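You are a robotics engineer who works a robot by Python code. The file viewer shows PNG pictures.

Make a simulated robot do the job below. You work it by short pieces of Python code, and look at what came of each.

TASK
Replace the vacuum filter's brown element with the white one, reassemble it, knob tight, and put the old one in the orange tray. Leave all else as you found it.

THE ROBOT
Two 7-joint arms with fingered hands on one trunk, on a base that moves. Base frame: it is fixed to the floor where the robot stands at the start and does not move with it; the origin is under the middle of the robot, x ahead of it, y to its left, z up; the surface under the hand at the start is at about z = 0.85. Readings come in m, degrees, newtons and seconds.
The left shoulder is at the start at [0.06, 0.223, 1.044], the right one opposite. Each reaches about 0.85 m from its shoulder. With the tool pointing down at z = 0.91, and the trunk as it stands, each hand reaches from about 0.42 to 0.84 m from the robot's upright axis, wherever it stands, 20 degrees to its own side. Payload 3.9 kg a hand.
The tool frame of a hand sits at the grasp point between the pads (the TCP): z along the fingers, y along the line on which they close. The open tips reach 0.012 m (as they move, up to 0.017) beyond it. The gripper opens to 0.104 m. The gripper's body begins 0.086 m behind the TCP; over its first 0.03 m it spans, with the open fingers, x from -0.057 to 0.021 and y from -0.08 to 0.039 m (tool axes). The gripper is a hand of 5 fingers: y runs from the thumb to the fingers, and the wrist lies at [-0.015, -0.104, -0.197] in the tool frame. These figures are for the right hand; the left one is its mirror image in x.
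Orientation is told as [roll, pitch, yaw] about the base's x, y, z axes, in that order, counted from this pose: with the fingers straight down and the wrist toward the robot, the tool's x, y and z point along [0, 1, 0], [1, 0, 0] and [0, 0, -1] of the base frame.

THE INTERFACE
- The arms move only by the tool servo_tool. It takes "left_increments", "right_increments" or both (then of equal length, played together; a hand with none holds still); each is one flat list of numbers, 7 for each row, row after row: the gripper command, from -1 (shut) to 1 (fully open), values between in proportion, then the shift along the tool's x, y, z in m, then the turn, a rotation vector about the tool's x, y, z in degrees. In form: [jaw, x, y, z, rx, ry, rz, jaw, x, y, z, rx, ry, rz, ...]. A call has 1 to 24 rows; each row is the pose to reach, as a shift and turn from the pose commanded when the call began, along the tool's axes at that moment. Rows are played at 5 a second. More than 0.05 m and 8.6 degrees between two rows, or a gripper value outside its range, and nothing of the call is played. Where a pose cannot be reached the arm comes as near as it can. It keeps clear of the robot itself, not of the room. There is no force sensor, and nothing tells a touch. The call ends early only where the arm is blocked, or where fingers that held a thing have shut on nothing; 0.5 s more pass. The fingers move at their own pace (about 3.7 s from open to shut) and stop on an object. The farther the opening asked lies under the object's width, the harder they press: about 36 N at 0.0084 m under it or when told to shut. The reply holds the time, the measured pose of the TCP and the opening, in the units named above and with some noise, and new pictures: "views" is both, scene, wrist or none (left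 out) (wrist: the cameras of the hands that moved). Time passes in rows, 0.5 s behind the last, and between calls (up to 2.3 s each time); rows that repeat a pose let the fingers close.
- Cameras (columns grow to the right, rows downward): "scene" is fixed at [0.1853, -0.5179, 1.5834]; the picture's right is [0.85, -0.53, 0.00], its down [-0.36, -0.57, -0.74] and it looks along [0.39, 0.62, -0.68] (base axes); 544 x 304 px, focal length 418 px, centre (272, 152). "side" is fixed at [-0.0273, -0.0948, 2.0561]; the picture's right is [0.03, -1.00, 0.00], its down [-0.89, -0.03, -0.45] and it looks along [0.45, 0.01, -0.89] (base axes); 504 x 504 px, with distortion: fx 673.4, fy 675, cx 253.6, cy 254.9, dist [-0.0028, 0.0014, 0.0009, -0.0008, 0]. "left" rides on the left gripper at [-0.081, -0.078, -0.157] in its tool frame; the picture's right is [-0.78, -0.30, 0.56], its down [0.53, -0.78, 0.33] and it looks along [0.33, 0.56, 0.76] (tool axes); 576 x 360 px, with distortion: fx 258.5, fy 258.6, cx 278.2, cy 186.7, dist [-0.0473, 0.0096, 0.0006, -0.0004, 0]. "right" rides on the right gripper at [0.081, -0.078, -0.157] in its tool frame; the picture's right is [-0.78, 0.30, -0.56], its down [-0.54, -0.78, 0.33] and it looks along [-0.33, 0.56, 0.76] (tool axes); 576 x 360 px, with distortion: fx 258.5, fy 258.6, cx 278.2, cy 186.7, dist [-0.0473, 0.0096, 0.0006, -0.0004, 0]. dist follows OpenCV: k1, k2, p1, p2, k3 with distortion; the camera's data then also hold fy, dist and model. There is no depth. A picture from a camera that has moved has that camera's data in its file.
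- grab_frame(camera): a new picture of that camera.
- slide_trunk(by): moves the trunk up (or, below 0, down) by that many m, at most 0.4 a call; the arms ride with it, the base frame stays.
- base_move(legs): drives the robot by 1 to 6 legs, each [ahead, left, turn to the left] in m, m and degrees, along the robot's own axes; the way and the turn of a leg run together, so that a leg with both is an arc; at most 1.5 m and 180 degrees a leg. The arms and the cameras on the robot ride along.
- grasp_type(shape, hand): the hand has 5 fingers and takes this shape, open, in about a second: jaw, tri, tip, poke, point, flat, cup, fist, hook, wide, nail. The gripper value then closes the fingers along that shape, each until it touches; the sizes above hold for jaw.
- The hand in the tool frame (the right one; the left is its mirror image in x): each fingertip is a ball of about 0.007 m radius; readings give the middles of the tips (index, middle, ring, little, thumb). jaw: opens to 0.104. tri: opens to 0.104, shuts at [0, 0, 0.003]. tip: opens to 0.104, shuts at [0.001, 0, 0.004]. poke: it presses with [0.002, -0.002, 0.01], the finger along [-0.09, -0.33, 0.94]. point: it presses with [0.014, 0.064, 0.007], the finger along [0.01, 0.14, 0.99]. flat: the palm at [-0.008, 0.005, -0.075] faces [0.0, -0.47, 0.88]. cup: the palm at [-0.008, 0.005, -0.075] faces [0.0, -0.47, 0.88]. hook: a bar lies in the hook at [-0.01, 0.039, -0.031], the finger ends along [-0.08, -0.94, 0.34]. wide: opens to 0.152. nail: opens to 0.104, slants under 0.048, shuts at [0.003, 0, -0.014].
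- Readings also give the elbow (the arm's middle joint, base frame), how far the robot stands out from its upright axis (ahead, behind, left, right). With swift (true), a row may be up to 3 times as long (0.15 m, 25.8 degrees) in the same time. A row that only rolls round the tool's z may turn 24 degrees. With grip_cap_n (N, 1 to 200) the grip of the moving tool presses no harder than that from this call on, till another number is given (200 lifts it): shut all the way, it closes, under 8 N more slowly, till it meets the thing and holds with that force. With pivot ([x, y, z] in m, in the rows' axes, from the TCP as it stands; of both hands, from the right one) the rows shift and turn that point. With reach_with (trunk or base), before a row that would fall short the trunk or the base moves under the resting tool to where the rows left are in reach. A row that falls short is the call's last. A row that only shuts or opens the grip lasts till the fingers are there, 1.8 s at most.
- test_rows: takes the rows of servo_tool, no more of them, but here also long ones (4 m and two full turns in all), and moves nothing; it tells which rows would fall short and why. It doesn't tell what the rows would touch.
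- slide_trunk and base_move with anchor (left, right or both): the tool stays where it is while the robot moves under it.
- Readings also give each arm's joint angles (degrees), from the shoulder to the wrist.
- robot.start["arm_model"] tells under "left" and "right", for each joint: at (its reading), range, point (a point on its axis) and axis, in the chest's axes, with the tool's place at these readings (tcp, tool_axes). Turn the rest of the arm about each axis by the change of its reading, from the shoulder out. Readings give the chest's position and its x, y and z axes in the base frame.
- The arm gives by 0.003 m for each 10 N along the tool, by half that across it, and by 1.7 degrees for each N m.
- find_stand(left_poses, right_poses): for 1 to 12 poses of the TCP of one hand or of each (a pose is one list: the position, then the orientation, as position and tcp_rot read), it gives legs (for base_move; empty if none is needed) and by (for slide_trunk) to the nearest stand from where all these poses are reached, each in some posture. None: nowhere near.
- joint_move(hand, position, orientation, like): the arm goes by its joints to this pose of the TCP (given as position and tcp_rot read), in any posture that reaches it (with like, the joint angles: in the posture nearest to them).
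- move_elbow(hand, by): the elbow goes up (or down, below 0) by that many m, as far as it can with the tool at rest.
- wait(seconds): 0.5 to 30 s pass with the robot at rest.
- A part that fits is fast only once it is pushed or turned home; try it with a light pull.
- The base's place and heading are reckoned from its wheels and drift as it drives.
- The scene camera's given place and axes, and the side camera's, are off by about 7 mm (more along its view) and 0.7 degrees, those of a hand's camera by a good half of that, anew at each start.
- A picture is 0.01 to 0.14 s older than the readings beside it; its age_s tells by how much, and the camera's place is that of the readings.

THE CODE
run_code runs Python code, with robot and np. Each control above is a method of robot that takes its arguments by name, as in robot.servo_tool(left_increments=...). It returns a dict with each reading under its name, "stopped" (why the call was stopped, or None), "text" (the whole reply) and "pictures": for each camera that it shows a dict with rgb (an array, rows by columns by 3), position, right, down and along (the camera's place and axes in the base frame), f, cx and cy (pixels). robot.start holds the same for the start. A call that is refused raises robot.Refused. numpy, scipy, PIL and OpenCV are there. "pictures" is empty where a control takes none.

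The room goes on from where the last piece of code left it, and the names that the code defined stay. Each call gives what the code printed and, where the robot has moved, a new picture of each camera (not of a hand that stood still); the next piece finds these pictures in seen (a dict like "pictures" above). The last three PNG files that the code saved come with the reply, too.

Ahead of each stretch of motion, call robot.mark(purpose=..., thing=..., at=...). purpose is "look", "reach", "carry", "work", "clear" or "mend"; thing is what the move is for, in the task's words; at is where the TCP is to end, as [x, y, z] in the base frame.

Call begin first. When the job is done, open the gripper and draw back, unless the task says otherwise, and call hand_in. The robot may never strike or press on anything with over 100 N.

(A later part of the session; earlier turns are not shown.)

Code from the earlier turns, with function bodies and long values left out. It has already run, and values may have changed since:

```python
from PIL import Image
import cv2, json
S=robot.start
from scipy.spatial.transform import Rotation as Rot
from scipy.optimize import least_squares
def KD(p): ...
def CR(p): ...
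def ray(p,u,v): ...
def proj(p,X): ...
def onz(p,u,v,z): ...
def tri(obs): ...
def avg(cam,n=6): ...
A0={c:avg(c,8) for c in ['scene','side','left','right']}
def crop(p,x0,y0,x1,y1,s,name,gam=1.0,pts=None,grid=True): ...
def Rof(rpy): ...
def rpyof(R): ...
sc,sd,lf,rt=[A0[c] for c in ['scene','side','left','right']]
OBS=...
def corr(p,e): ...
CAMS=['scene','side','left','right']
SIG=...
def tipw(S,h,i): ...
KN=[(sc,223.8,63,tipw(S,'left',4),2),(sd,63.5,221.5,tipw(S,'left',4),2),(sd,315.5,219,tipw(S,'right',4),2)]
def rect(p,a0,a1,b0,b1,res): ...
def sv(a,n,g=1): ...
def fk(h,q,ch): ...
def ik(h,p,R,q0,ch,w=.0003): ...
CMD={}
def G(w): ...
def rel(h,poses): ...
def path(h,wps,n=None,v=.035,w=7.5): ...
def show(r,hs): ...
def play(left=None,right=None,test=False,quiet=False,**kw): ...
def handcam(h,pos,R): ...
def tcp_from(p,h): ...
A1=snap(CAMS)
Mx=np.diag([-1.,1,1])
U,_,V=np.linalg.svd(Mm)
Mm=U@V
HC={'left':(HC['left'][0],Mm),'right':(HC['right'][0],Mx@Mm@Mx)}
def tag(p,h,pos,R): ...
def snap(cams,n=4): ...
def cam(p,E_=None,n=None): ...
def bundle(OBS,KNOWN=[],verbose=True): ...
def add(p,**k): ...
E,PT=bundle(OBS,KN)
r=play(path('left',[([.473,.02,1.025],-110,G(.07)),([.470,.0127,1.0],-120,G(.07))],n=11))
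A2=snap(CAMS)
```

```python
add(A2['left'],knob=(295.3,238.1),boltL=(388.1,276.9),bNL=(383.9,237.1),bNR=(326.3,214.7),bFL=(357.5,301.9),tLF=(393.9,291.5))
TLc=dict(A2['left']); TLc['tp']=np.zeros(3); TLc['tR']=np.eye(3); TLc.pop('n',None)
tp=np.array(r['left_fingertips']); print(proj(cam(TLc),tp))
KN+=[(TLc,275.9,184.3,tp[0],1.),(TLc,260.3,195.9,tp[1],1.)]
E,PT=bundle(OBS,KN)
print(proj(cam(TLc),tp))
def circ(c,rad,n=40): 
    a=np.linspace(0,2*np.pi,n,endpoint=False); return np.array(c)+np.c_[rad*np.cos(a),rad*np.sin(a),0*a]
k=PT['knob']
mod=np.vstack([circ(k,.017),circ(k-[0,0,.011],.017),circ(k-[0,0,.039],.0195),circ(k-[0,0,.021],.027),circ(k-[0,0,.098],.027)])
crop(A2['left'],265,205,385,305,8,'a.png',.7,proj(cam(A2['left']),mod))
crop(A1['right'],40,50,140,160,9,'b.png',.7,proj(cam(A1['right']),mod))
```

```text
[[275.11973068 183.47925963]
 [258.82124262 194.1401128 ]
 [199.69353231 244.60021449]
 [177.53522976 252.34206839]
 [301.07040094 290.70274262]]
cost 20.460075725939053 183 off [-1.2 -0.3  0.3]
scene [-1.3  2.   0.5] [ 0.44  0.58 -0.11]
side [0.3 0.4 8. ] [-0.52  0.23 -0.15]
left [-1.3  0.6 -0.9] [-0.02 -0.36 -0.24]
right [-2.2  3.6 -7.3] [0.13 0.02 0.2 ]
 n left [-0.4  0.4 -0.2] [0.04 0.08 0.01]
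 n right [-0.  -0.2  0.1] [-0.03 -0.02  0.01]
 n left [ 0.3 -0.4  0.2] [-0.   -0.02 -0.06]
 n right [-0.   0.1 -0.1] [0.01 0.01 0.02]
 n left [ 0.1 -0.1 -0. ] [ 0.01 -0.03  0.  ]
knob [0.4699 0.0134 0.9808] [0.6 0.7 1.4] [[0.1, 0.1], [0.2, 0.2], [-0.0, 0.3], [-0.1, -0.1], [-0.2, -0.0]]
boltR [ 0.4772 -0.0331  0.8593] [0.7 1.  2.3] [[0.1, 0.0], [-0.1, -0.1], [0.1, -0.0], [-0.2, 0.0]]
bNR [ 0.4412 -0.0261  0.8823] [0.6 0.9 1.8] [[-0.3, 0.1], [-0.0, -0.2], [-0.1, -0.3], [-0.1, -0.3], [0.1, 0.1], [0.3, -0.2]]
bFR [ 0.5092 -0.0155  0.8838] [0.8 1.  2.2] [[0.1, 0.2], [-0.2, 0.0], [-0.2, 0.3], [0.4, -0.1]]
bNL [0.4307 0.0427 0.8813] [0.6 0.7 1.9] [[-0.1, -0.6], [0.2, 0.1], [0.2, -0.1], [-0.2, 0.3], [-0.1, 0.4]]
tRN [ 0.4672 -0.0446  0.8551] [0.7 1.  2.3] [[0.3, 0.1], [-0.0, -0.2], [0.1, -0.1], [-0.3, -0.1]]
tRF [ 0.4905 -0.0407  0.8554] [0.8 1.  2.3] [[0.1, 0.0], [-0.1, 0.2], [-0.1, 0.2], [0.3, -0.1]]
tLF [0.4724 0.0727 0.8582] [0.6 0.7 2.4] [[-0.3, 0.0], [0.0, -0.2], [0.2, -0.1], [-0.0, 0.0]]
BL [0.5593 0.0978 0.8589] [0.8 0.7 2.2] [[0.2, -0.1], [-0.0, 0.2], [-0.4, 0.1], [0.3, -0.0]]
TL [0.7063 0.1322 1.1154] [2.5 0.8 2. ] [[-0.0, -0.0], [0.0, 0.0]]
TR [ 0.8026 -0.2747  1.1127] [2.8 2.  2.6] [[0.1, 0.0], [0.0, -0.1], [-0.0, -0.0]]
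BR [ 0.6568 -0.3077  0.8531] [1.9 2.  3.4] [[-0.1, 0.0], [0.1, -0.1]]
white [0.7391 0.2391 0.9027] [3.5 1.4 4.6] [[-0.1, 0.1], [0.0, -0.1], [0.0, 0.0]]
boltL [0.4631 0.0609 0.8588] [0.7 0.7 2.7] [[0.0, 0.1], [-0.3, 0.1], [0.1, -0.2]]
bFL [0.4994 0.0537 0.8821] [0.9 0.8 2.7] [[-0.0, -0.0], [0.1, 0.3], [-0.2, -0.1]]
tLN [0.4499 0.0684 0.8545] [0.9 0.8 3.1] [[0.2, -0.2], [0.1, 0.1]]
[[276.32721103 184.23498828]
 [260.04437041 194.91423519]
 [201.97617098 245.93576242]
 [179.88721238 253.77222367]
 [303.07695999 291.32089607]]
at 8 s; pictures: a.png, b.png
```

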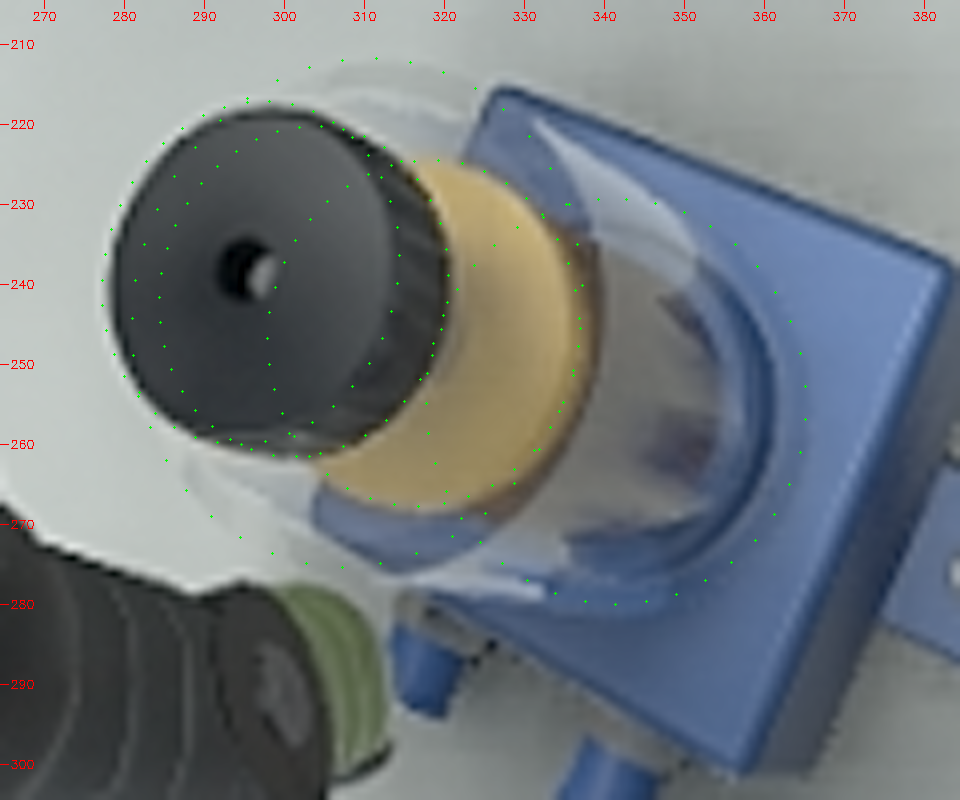

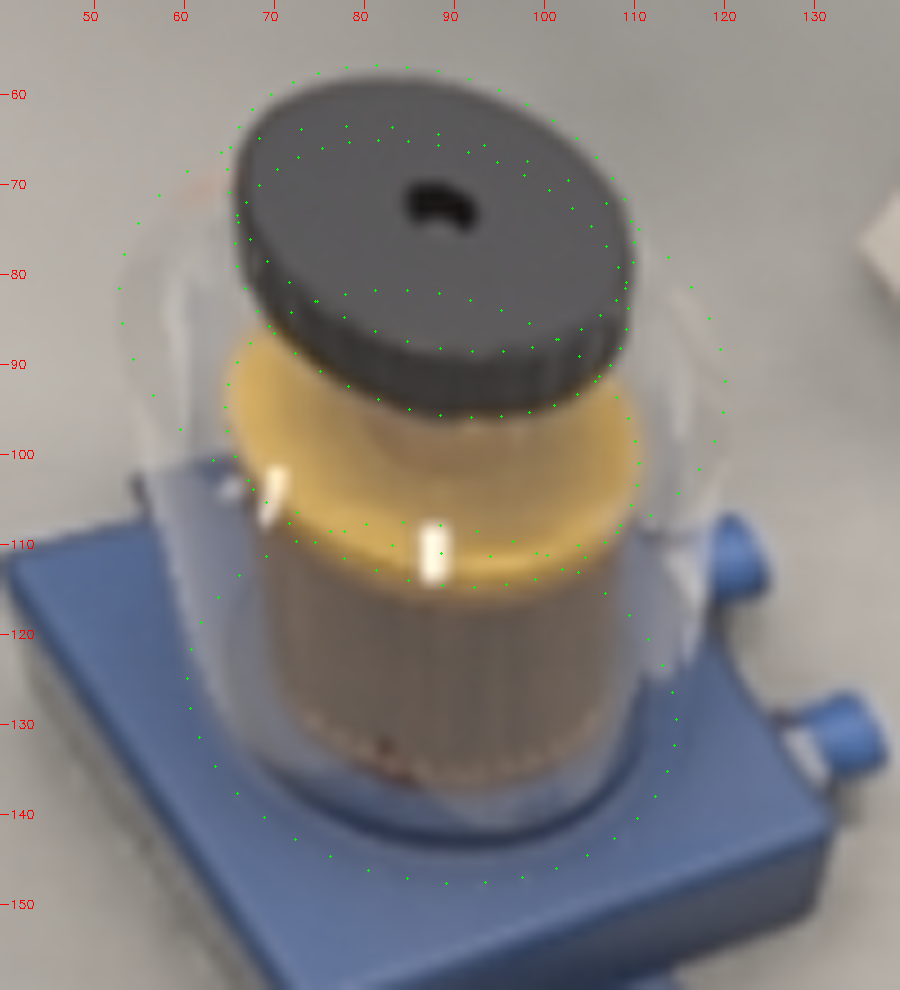

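```python
AX=np.array([.4699,.0134]); ZK=.9785
def hold(h,g,n=1,last=None):
    p,R=(CMD[h]['p'],CMD[h]['R']) if last is None else last[:2]; return [(p,R,g)]*n
pl=path('left',[([*AX,ZK],-120,G(.05))],n=5); pl+=hold('left',-1,1,pl[-1])+hold('left',-1,1,pl[-1])
r=play(pl)
A3=snap(['left','right'])
crop(A3['left'],220,160,360,300,7,'a.png',.6)
crop(A3['right'],10,20,180,190,5,'b.png',.7)
```

```text
t 11.0 stopped None chest [0.0244, -0.0001, 1.0508] base [-0.0023, -0.0004, -0.1]
left [0.4681, 0.0141, 0.9811] [-0.4, 0.1, -120.2] open 0.022 err mm [-1.8  0.7  2.6] deg [ 0.29  0.3  -0.2 ] q [93.9, 17.0, -53.6, 80.6, 109.6, -101.6, -49.5]
   tips [[-0.01, 0.0185, 0.0041], [0.0098, 0.0187, 0.0034], [0.0247, -0.007, -0.0617], [0.0362, -0.0084, -0.0681], [0.0001, -0.0213, 0.0027]]
at 11 s; pictures: scene, left, side, a.png, b.png
```

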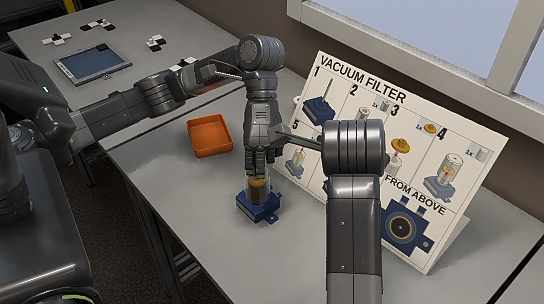

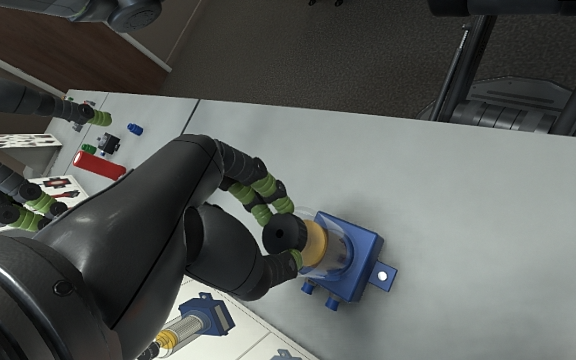

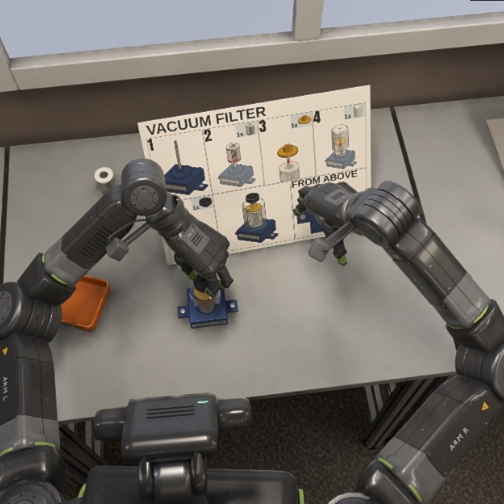

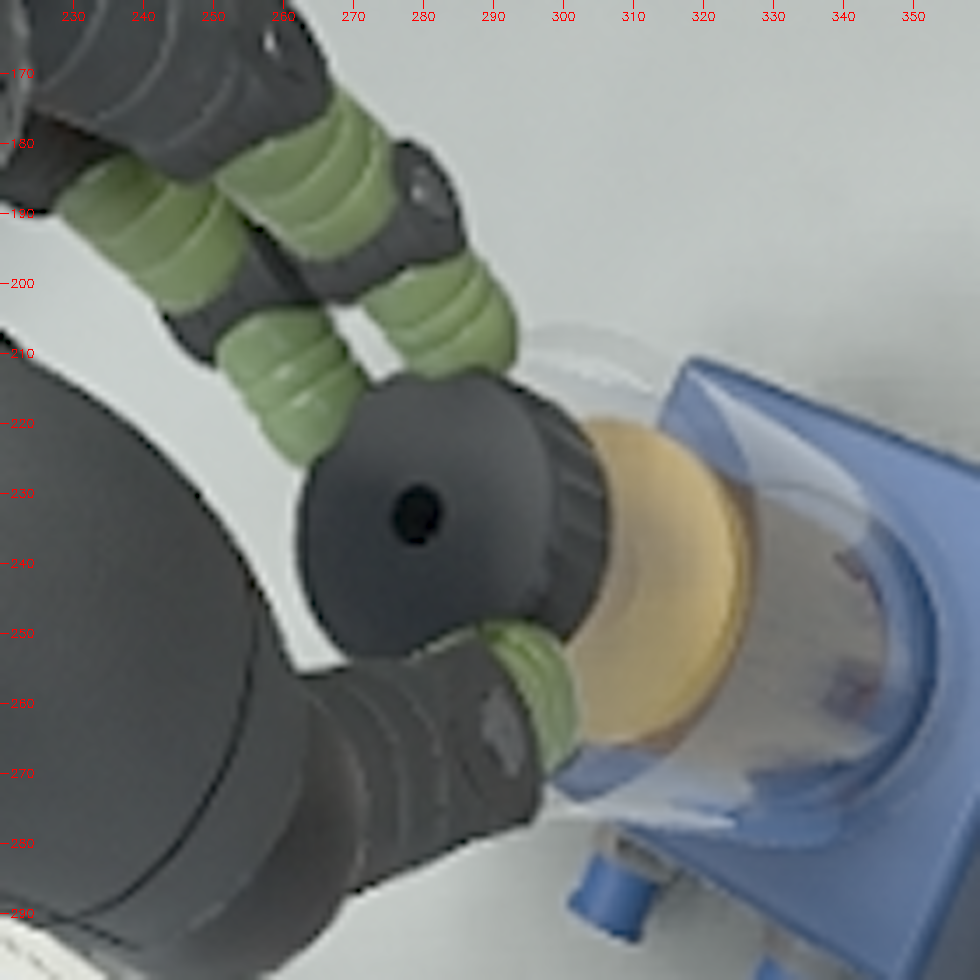

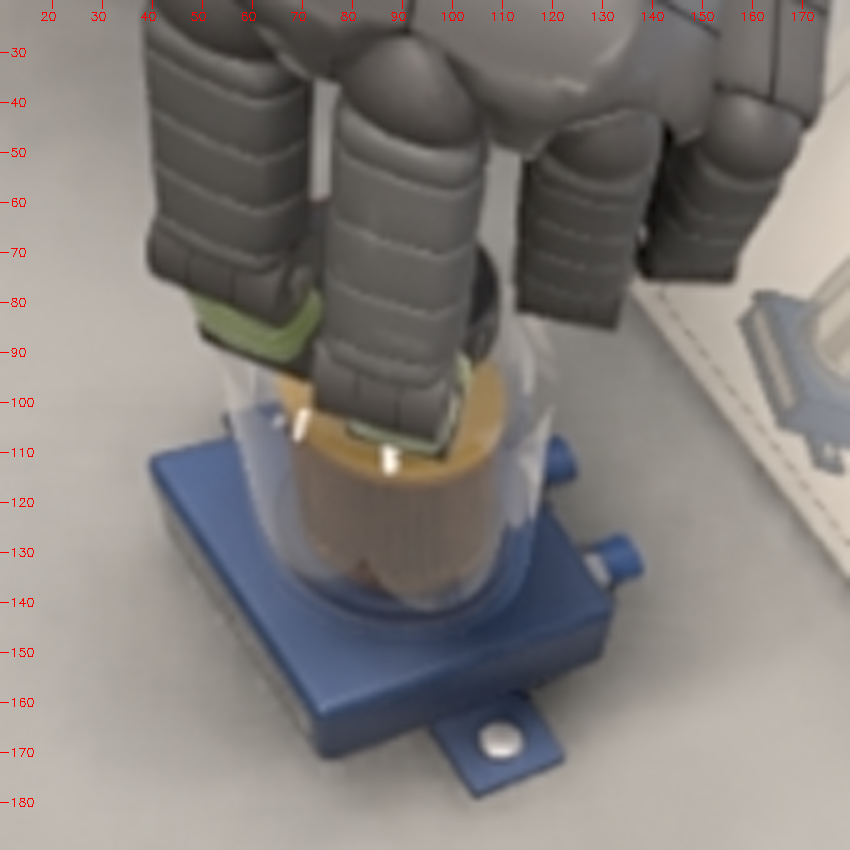

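```python
def turn(h,y0,y1,n,p=None,g=None):
    t=np.arange(1,n+1)/n; u=.4*t+.6*(3*t*t-2*t**3); p0=CMD[h]['p']; p=p0 if p is None else np.array(p)
    return [(p0+(p-p0)*a,Rof([0,0,y0+(y1-y0)*a]),CMD[h]['g'] if g is None else g) for a in u]
pl=turn('left',-120,40,12)
t=play(pl,test=True)
if 'fall short' not in t['text']:
    robot.mark(purpose='work',thing='knob',at=[*map(float,AX),ZK])
    r=play(pl)
    A4=snap(['left','right'])
    crop(A4['left'],220,160,420,330,5,'a.png',.6,proj(cam(A4['left']),mod[:80]))
    crop(A4['right'],30,30,150,190,6,'b.png',.7,proj(cam(A4['right']),mod[:80]))
```

```text
every row is in reach
left fingertips at the last pose, as now bent (base frame): [[0.489, 0.018, 0.976], [0.477, 0.034, 0.977], [0.448, 0.029, 1.042], [0.44, 0.036, 1.048], [0.453, 0.001, 0.977]]
t 14.0 stopped None chest [0.0231, -0.0023, 1.0503] base [-0.0023, -0.0004, -0.1]
left [0.4707, 0.0131, 0.9818] [-0.1, -0.4, 40.4] open 0.02 err mm [ 0.8 -0.3  3.3] deg [ 0.18 -0.37  0.4 ] q [129.3, 9.8, -96.4, 100.5, 87.9, -106.7, 125.1]
   tips [[-0.0088, 0.0178, 0.0039], [0.0113, 0.0185, 0.0029], [0.0247, -0.0042, -0.0662], [0.0365, -0.0042, -0.0708], [-0.0014, -0.0213, 0.0025]]
at 14 s; pictures: scene, left, side, a.png, b.png
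```

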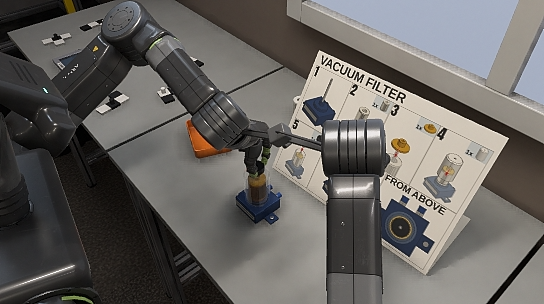

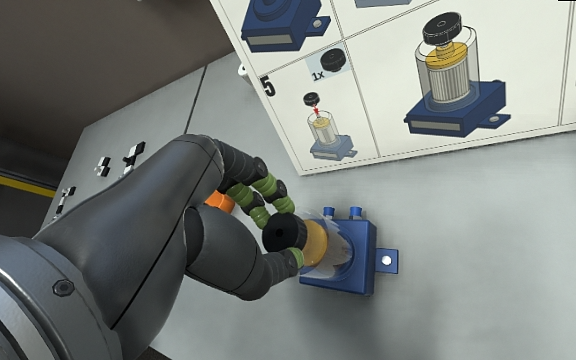

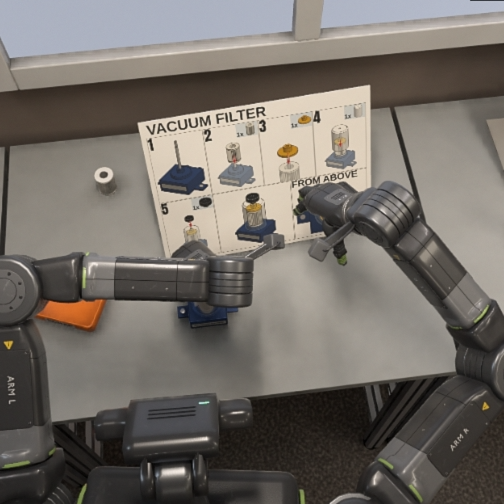

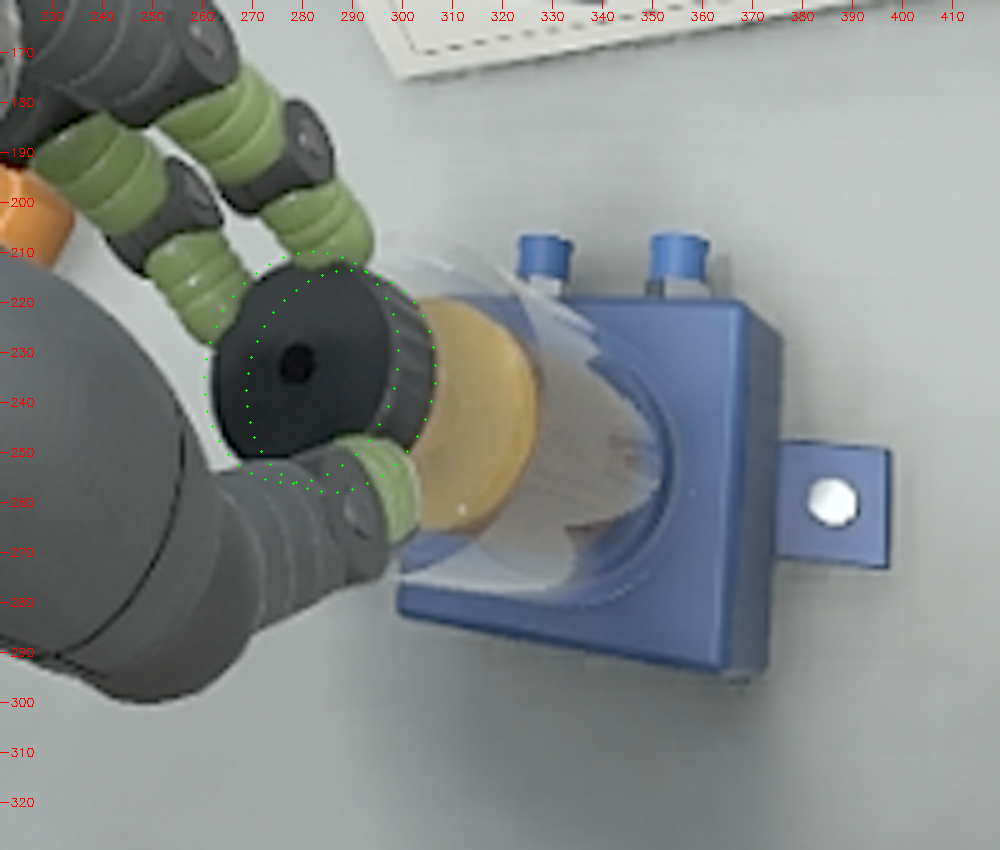

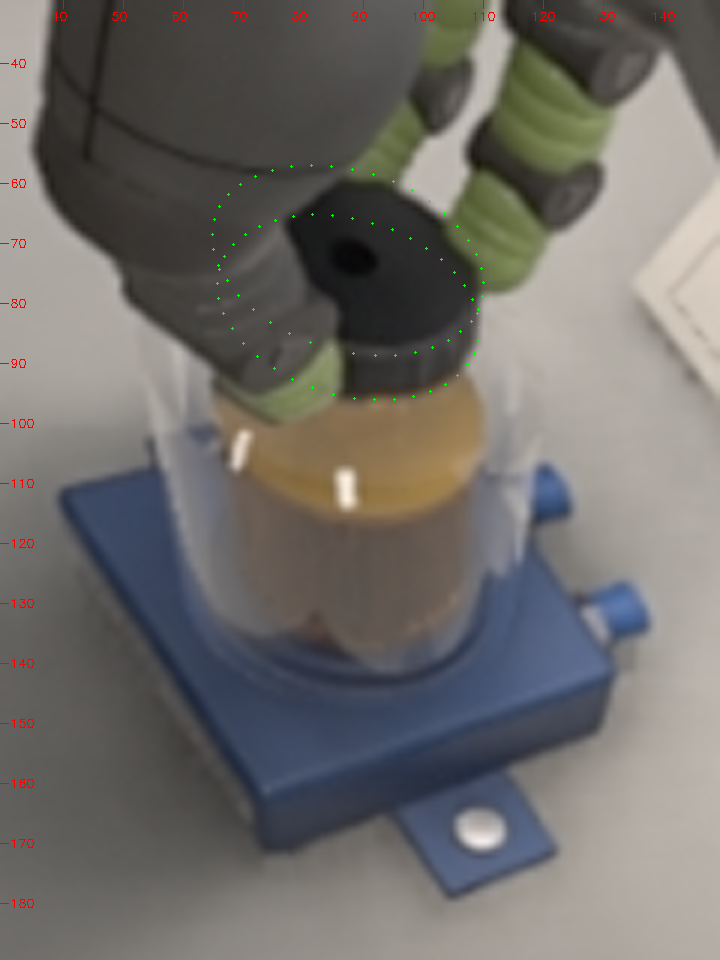

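```python
def gray(p): return p['rgb'].mean(2).astype(np.float32)
def edge_v(p,u0,u1,v0,v1,ch=None):
    g=gray(p) if ch is None else p['rgb'][...,ch]; out=[]
    for u in range(u0,u1):
        d=np.abs(np.diff(g[v0:v1,u]**1.0)); i=np.argmax(d); a=slice(max(i-2,0),i+3); out.append(v0+.5+(d[a]*np.arange(len(d))[a]).sum()/d[a].sum())
    return np.mean(out)
def knobv(p): return np.round([edge_v(p,90,101,91,101),edge_v(p,108,118,172,184),edge_v(p,78,90,163,176)],2)
for A in (A1,A4): print(knobv(A['right']))
a=np.hstack([A1['right']['rgb'][55:120,60:120],A4['right']['rgb'][55:120,60:120]])
crop(a,0,0,120,65,10,'a.png',.5,grid=False)
a=np.hstack([A3['left']['rgb'][205:260,270:315],A4['left']['rgb'][205:260,270:315]])
crop(a,0,0,90,55,12,'b.png',.5,grid=False)
```

```text
[ 96.01 176.3  169.37]
[ 95.71 176.23 169.6 ]
at 14 s; pictures: a.png, b.png
```

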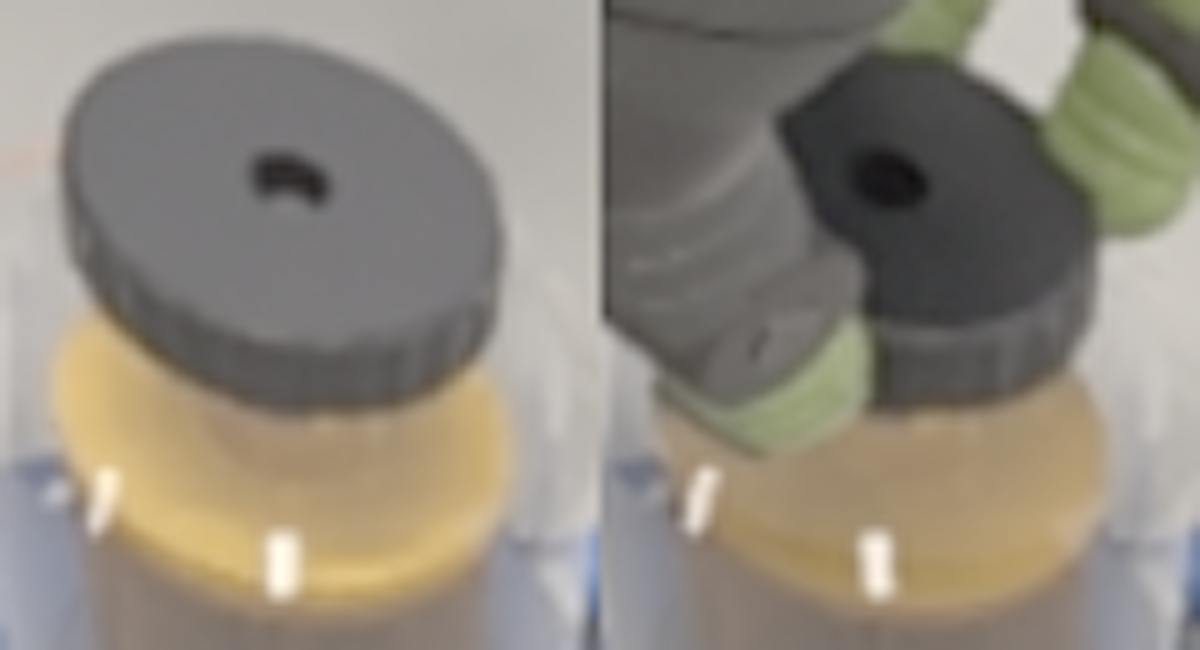

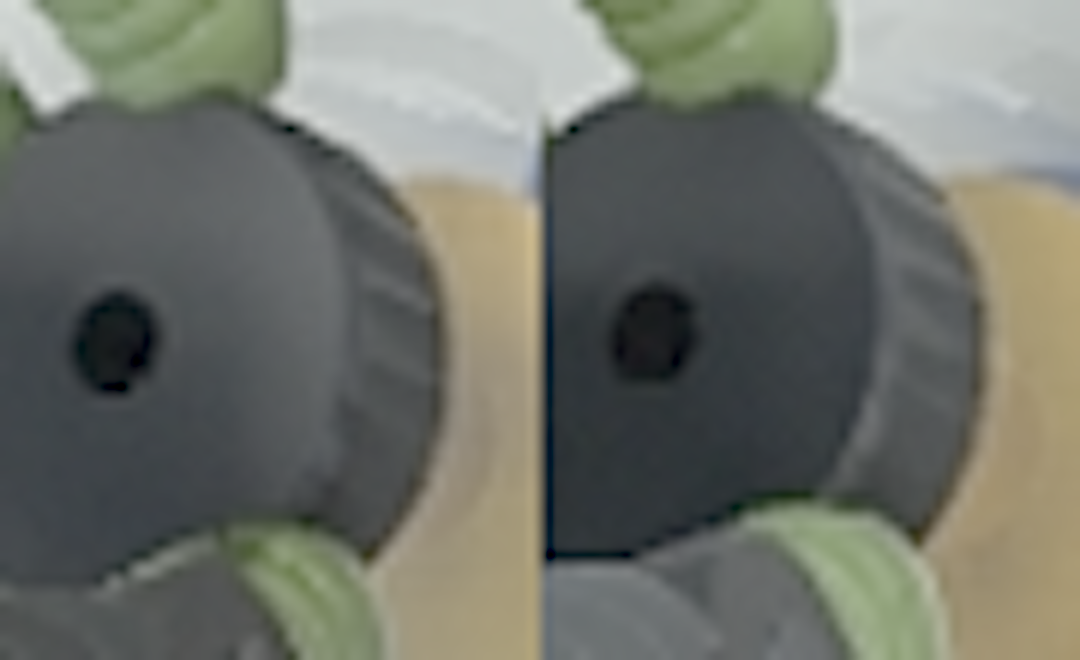

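```python
def rollrows(p,y0,y1,g,step=20):
    # eased roll: short first and last rows
    s=np.sign(y1-y0); n=int(np.ceil((abs(y1-y0)-16)/step)); ys=[y0+8*s]+list(np.linspace(y0+8*s,y1-8*s,n+1)[1:])+[y1]
    return [(np.array(p,float),Rof([0,0,y]),g) for y in ys]
def unscrew(z,lift=.003,ya=-120,yb=40):
    y=rpyof(CMD['left']['R'])[2]; go=G(.046)
    pl=hold('left',go)+rollrows([*AX,z],y,ya,go); pl+=hold('left',-1,1,pl[-1])
    f=rollrows([*AX,z],ya,yb,-1,18); f[-1]=(np.array([*AX,z+lift]),f[-1][1],-1); pl+=f
    print(len(pl)); return play(pl)
r=unscrew(ZK)
A5=snap(['left','right']); print(knobv(A5['right']))
a=np.hstack([A4['right']['rgb'][55:120,60:120],A5['right']['rgb'][55:120,60:120]])
crop(a,0,0,120,65,10,'a.png',.5,grid=False)
```

```text
22
t 21.3 stopped None chest [0.0229, 0.0002, 1.0511] base [-0.0024, -0.0003, -0.1]
left [0.4688, 0.0162, 0.981] [-0.1, -0.5, 40.1] open 0.0197 err mm [-1.1  2.8 -0.5] deg [ 0.25 -0.45  0.1 ] q [132.8, 9.5, -100.3, 100.9, 90.7, -102.9, 124.9]
   tips [[-0.0083, 0.0187, 0.0048], [0.0054, 0.0177, 0.0037], [0.0247, -0.0042, -0.0662], [0.0365, -0.0065, -0.0697], [0.0028, -0.0209, 0.0016]]
[ 96.28 176.29 169.89]
at 21 s; pictures: scene, left, side, a.png
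```

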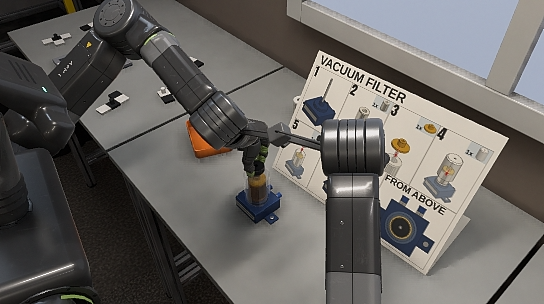

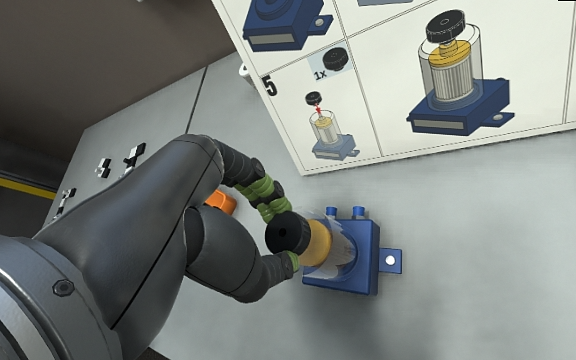

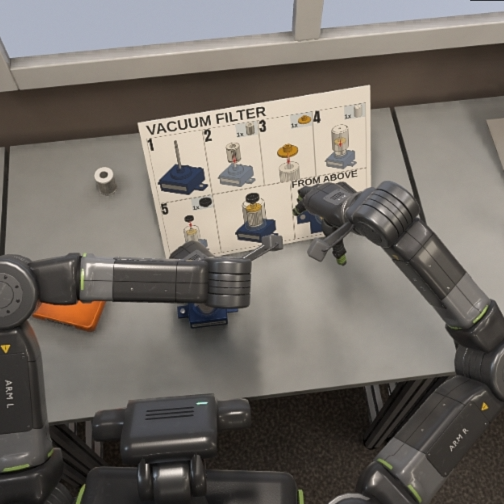

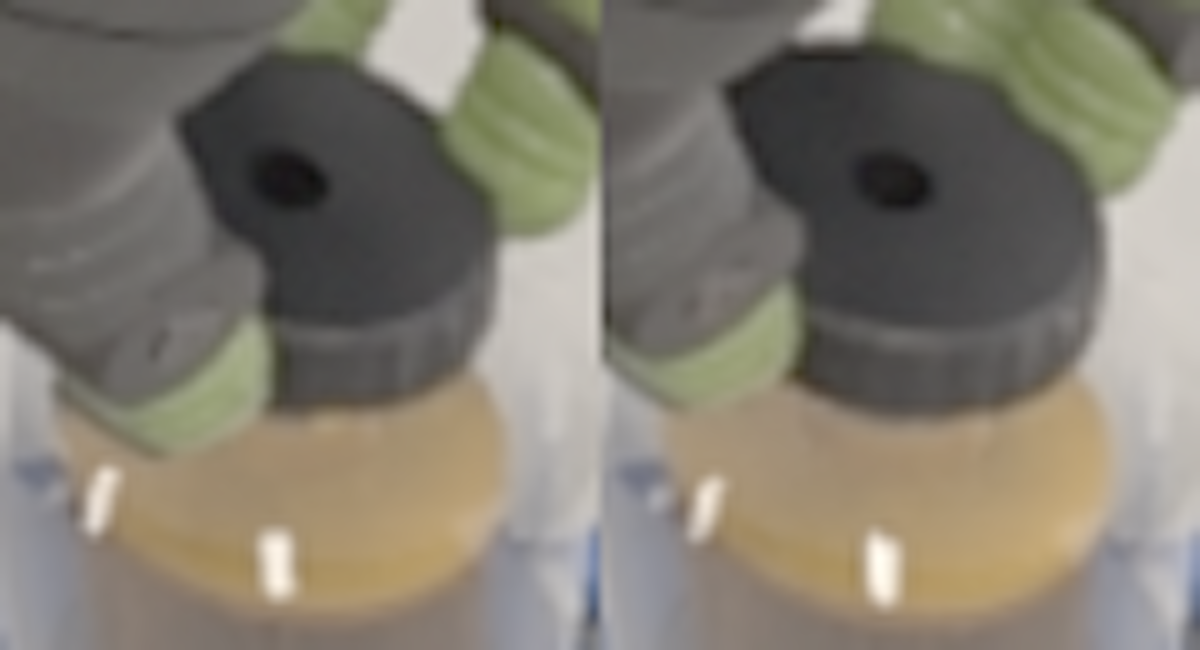

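```python
print(r['text'])
a=np.hstack([A['left']['rgb'][180:290,245:345] for A in (A3,A4,A5)])
crop(a,0,0,300,110,5,'a.png',.55,grid=False)
A5=snap(['left','right','scene'],10)
a=np.hstack([A['left']['rgb'][205:260,272:317] for A in (A3,A4,A5)])
crop(np.clip(a*2.5,0,255),0,0,135,55,11,'b.png',.7,grid=False)
a=np.hstack([A['right']['rgb'][55:110,60:120] for A in (A1,A4,A5)])
crop(np.clip(a*2,0,255),0,0,180,55,8,'c.png',.8,grid=False)
for A in (A3,A4,A5):
    a,R=tcp_from(A['left'],'left'); print(((a-A['left']['tp'])*1000).round(1),rpyof(R).round(2))
```

```text
t: 21.3
left_position: [0.4688, 0.0162, 0.981]
left_tcp_rot: [-0.1, -0.5, 40.1]
left_opening: 0.0197
left_shape: tri
left_fingertips: [[-0.0083, 0.0187, 0.0048], [0.0054, 0.0177, 0.0037], [0.0247, -0.0042, -0.0662], [0.0365, -0.0065, -0.0697], [0.0028, -0.0209, 0.0016]]
left_joint angles: [132.8, 9.5, -100.3, 100.9, 90.7, -102.9, 124.9]
left_elbow: [0.3402, 0.2596, 1.2179]
right_position: [0.5273, -0.1865, 1.0561]
right_tcp_rot: [-0.2, 0.1, 36.0]
right_opening: 0.1038
right_shape: jaw
right_fingertips: [[0.0059, 0.0582, 0.0038], [-0.0113, 0.0586, 0.0042], [-0.0285, 0.0581, 0.0005], [-0.043, 0.0565, -0.0191], [0.0001, -0.0594, 0.0022]]
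right_joint angles: [104.5, 46.3, -56.0, 98.0, -92.1, 90.9, -164.3]
right_elbow: [0.2953, -0.4467, 1.0745]
left joints allow a turn about the tool's z of: [250.0, -80.0]
trunk travel left (down, up): [-0.169, 0.223]
robot x, y, heading: [-0.0024, -0.0003, -0.1]
stands out: [0.609, 0.426, 0.313, 0.528]
chest position: [0.0229, 0.0002, 1.0511]
chest axes: [[0.9841, 0.0002, -0.1774], [-0.0002, 1.0, 0.0002], [0.1774, -0.0001, 0.9841]]
[-1.3 -1.1  0.7] [  -0.32    0.15 -120.28]
[-0.2 -0.2  2.1] [-0.18 -0.41 40.24]
[ 0.2  2.5 -0.8] [-0.13 -0.55 39.87]
at 21 s; pictures: a.png, b.png, c.png
```

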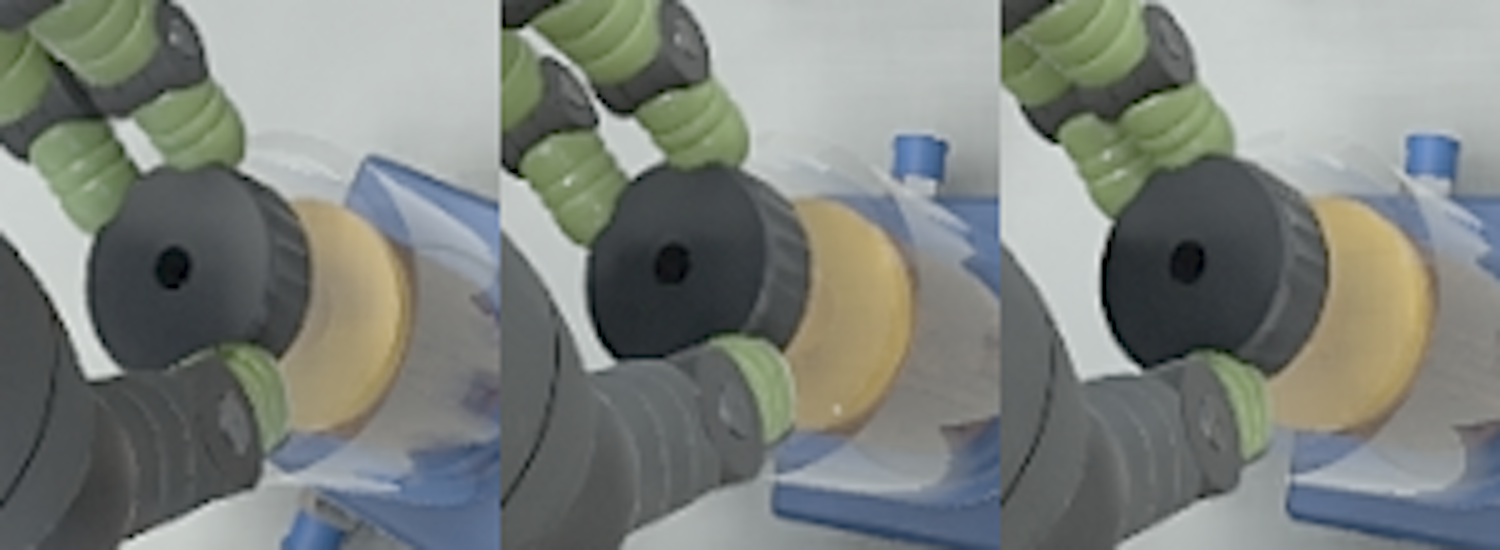

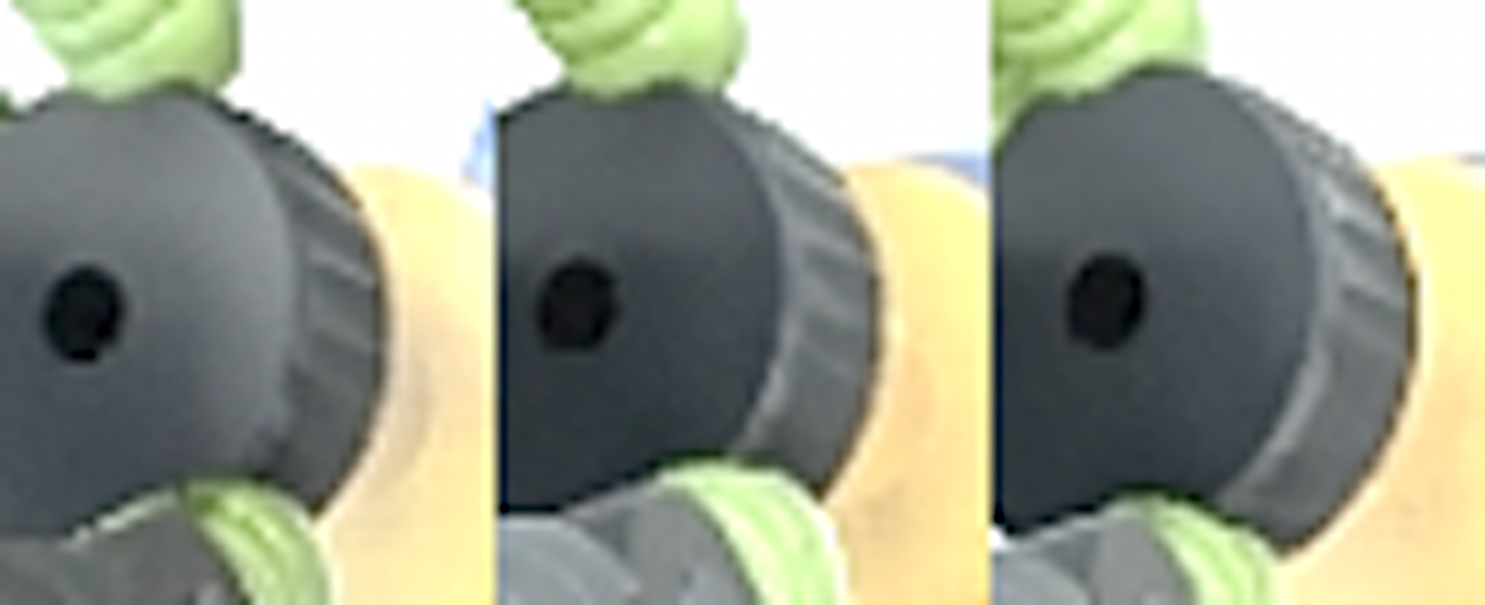

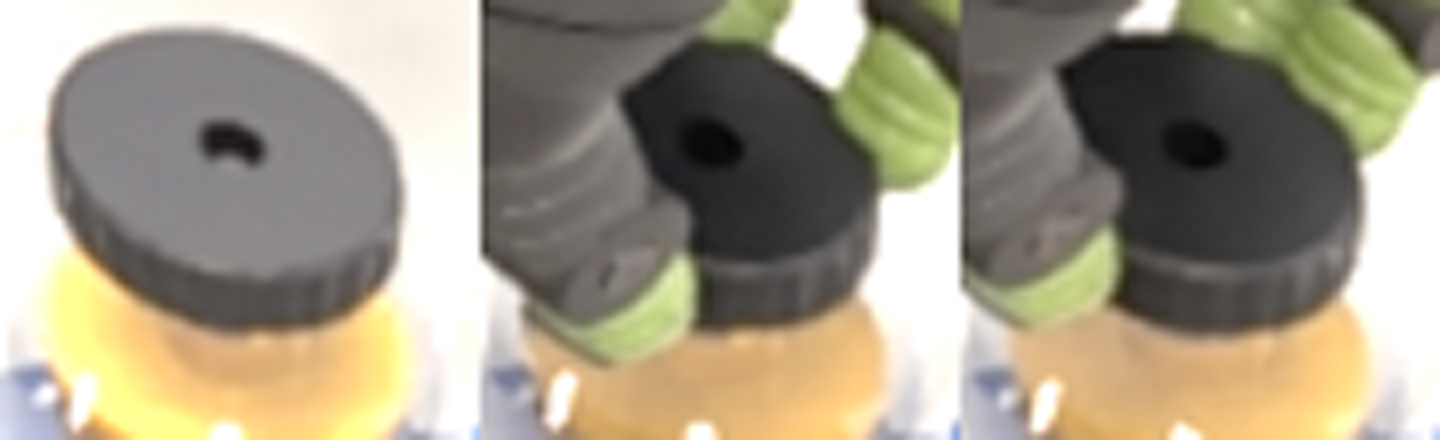

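```python
def shift(pa,pb,x0,y0,x1,y1):
    def gm(p):
        g=np.log(gray(p)+10); g=cv2.GaussianBlur(g,(0,0),.8); return np.hypot(cv2.Sobel(g,cv2.CV_32F,1,0),cv2.Sobel(g,cv2.CV_32F,0,1))
    W=np.array([[1,0,x0],[0,1,y0]],np.float32)
    c,W=cv2.findTransformECC(gm(pa)[y0:y1,x0:x1].copy(),gm(pb),W,cv2.MOTION_TRANSLATION,(3,100,1e-5),None,1)
    return np.round([W[0,2]-x0,W[1,2]-y0,c],2)
for nm,A in (('A2',A2),('A3',A3),('A4',A4),('A5',A5)):
    print(nm,'tab',shift(A1['right'],A['right'],95,160,128,183),'corner',shift(A1['right'],A['right'],62,155,90,176),'board',shift(A1['right'],A['right'],205,115,280,190),'nozzle',shift(A1['right'],A['right'],122,120,142,150))
print('hole45',shift(A4['right'],A5['right'],82,66,96,79),'rim45',shift(A4['right'],A5['right'],90,82,112,100),'rim14',shift(A1['right'],A4['right'],90,90,108,100),'rim15',shift(A1['right'],A5['right'],90,90,108,100))
def ribs(p,k,rad=.0163,dz=-.0055):
    q=cam(p); a0=np.degrees(np.arctan2(*(q['position'][:2]-k[:2])[::-1])); a=np.arange(round(a0)-60,round(a0)+61,1.)
    V=[]
    for d in np.linspace(-.002,.002,5):
        X=k+np.c_[rad*np.cos(np.radians(a)),rad*np.sin(np.radians(a)),0*a+dz+d]; uv=proj(q,X).astype(np.float32)
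        V.append(cv2.remap(gray(p),uv[None,:,0],uv[None,:,1],cv2.INTER_CUBIC)[0])
    return a,np.mean(V,0)
im=np.full((900,1220,3),255,np.uint8)
for i,A in enumerate((A1,A4,A5)):
    a,v=ribs(A['right'],PT['knob']); cv2.polylines(im,[np.c_[np.arange(len(a))*10,200+250*i-(v-np.median(v))*10].astype(np.int32)],False,[(255,0,0),(0,150,0),(0,0,255)][i],1)
for x in range(0,1220,150): cv2.line(im,(x,0),(x,900),(200,200,200),1)
Image.fromarray(im).save('a.png')
a=np.hstack([A['scene']['rgb'][150:215,235:280] for A in (A0,A5)])
crop(a,0,0,90,65,12,'b.png',.6,grid=False)
```

```text
A2 tab [-0.01 -0.41  0.8 ] corner [ 0.08 -0.16  0.92] board [-0.16 -0.22  1.  ] nozzle [-0.39 -0.28  0.83]
A3 tab [ 0.01 -0.16  0.82] corner [ 0.02 -0.04  0.98] board [-0.03 -0.06  1.  ] nozzle [-0.31 -0.2   0.8 ]
A4 tab [-0.19  0.01  0.98] corner [-0.2   0.24  0.89] board [-0.32  0.03  0.99] nozzle [-0.31 -0.09  0.95]
A5 tab [0.13 0.47 0.98] corner [0.01 0.55 0.9 ] board [0.16 0.44 0.99] nozzle [0.12 0.32 0.96]
hole45 [0.37 0.33 0.79] rim45 [0.6  0.43 0.97] rim14 [-0.12 -0.31  0.96] rim15 [0.23 0.22 0.96]
at 21 s; pictures: a.png, b.png
```

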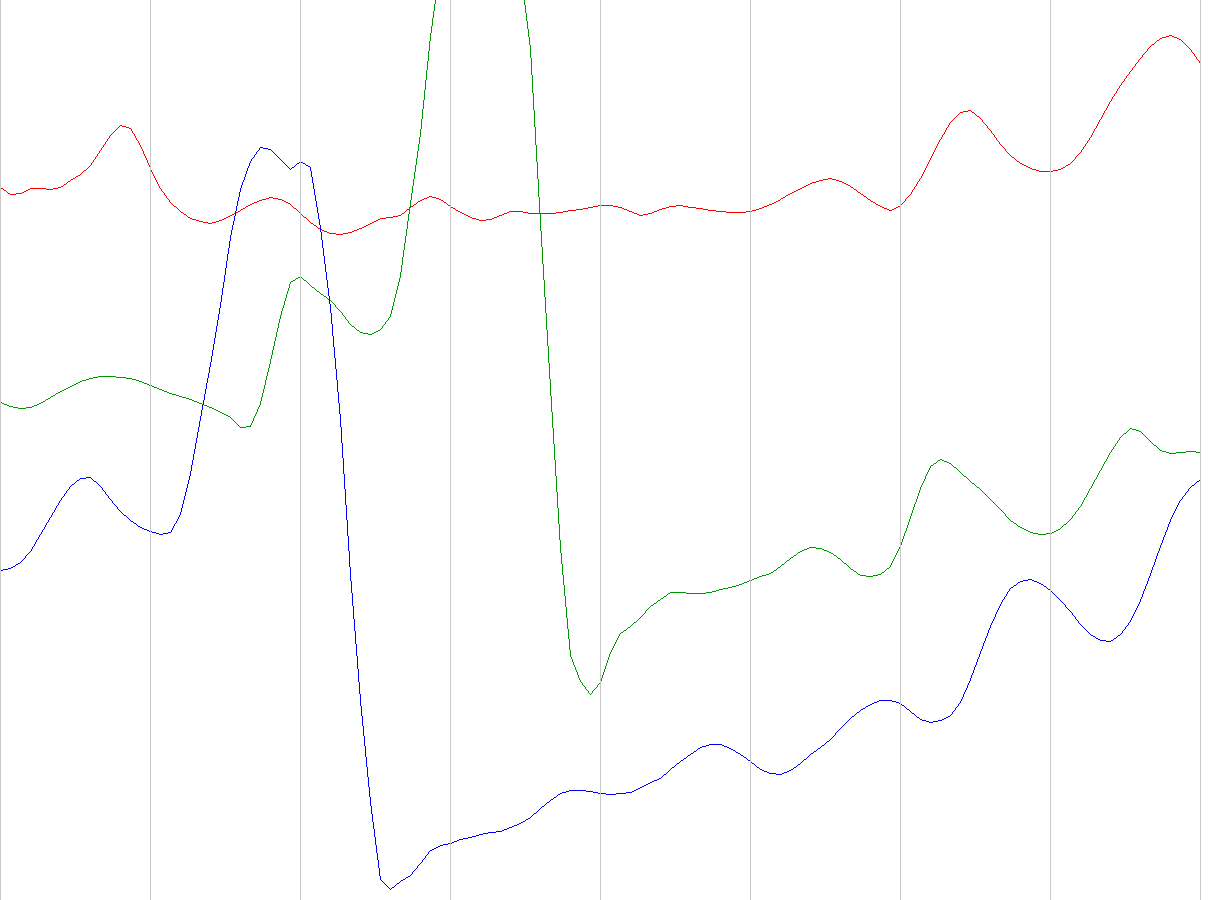

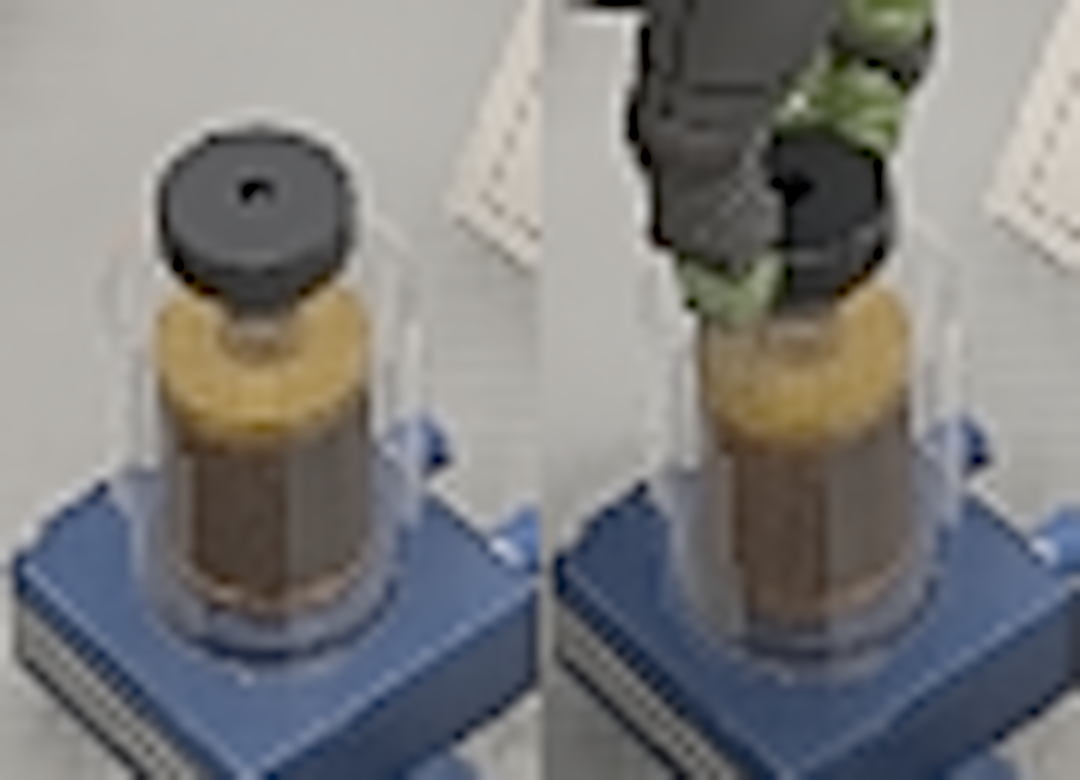

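```python
def flow(pa,pb,u,v,w=10,d0=(0,0)):
    W=np.array([[1,0,u-w+d0[0]],[0,1,v-w+d0[1]]],np.float32)
    c,W=cv2.findTransformECC(gray(pa)[v-w:v+w+1,u-w:u+w+1].copy(),gray(pb),W,cv2.MOTION_TRANSLATION,(3,100,1e-5),None,3)
    return np.array([W[0,2]-u+w,W[1,2]-v+w]),c
def onboard(q,u,v):
    o,d=ray(q,u,v); n=np.cross(PT['TR']-PT['TL'],PT['BL']-PT['TL']); return o+d*((PT['BL']-o)@n)/(d@n)
q=cam(A4['left']); F=[]
for u,v,z in [(300,174,None),(380,160,None),(332,60,None),(320,24,None),(440,25,None),(490,120,None),(410,120,None),(312,100,None),(350,152,None),(268,86,None),(386,260,.858),(368,221,.882),(365,292,.882),(355,211,.87),(328,211,.87)]:
    X=onboard(q,u,v) if z is None else onz(q,u,v,z); d,c=flow(A4['left'],A5['left'],u,v,10,(3,0)); F.append((X,np.array([u,v])+d)); print(u,v,d.round(2),round(c,3))
def f(n): 
    qq=cam(A4['left'],E,n); return np.concatenate([proj(qq,X)[0]-uv for X,uv in F])
s=least_squares(f,np.zeros(6),x_scale=.001); print((s.x[:3]*1000).round(2),np.degrees(s.x[3:]).round(2),np.abs(s.fun).max())
d,c=flow(A4['left'],A5['left'],279,232,7,(3,0)); print('hole',d,c)
X=onz(q,279,232,.981)
for dz in (0,.0005,.001): print(dz,proj(cam(A4['left'],E,s.x),X+[0,0,dz])[0]-[279,232])
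def pnp(p,**k):
    def f(n): return np.concatenate([(proj(cam(p,E,n),PT[a])[0]-uv)/.4 for a,uv in k.items()]+[n/np.array([.003]*3+[np.radians(.3)]*3)])
    s=least_squares(f,np.zeros(6),x_scale=.001); print('pnp',(s.x[:3]*1000).round(2),np.degrees(s.x[3:]).round(2),np.abs(s.fun).max().round(2)); return s.x
pnp(A4['left'],boltR=(386.1,259.9),bFR=(368.7,219.5),bNR=(365.5,293.9),tRF=(397.7,248.7),tRN=(397.5,273.3),bNL=(298.7,282.5),BL=(299.7,175.5))
```

```text
300 174 [ 1.74 -0.01] 0.994
380 160 [ 2.82 -0.64] 0.991
332 60 [ 2.33 -1.14] 0.979
320 24 [ 2.15 -1.28] 0.994
440 25 [ 3.23 -1.98] 0.988
490 120 [ 3.62 -1.61] 0.997
410 120 [ 2.85 -1.13] 0.999
312 100 [ 2.08 -0.68] 0.998
350 152 [ 2.36 -0.53] 0.99
268 86 [ 1.74 -0.5 ] 0.995
386 260 [ 3.5  -0.14] 0.992
368 221 [ 3.06 -0.41] 0.994
365 292 [ 3.68 -0.02] 0.95
355 211 [ 2.85 -0.44] 0.992
328 211 [ 2.72 -0.39] 0.975
[-0.76  2.85  0.08] [ 0.17  0.02 -0.23] 0.25026770590665137
hole [ 2.947235   -0.57676697] 0.9799174287821663
0 [ 3.42435146 -0.25665914]
0.0005 [ 3.04917628 -0.39250176]
0.001 [ 2.67245849 -0.52891177]
pnp [0.13 1.11 0.35] [ 0.33 -0.57  0.25] 2.78
at 21 s; pictures: none, as the robot has not moved
```

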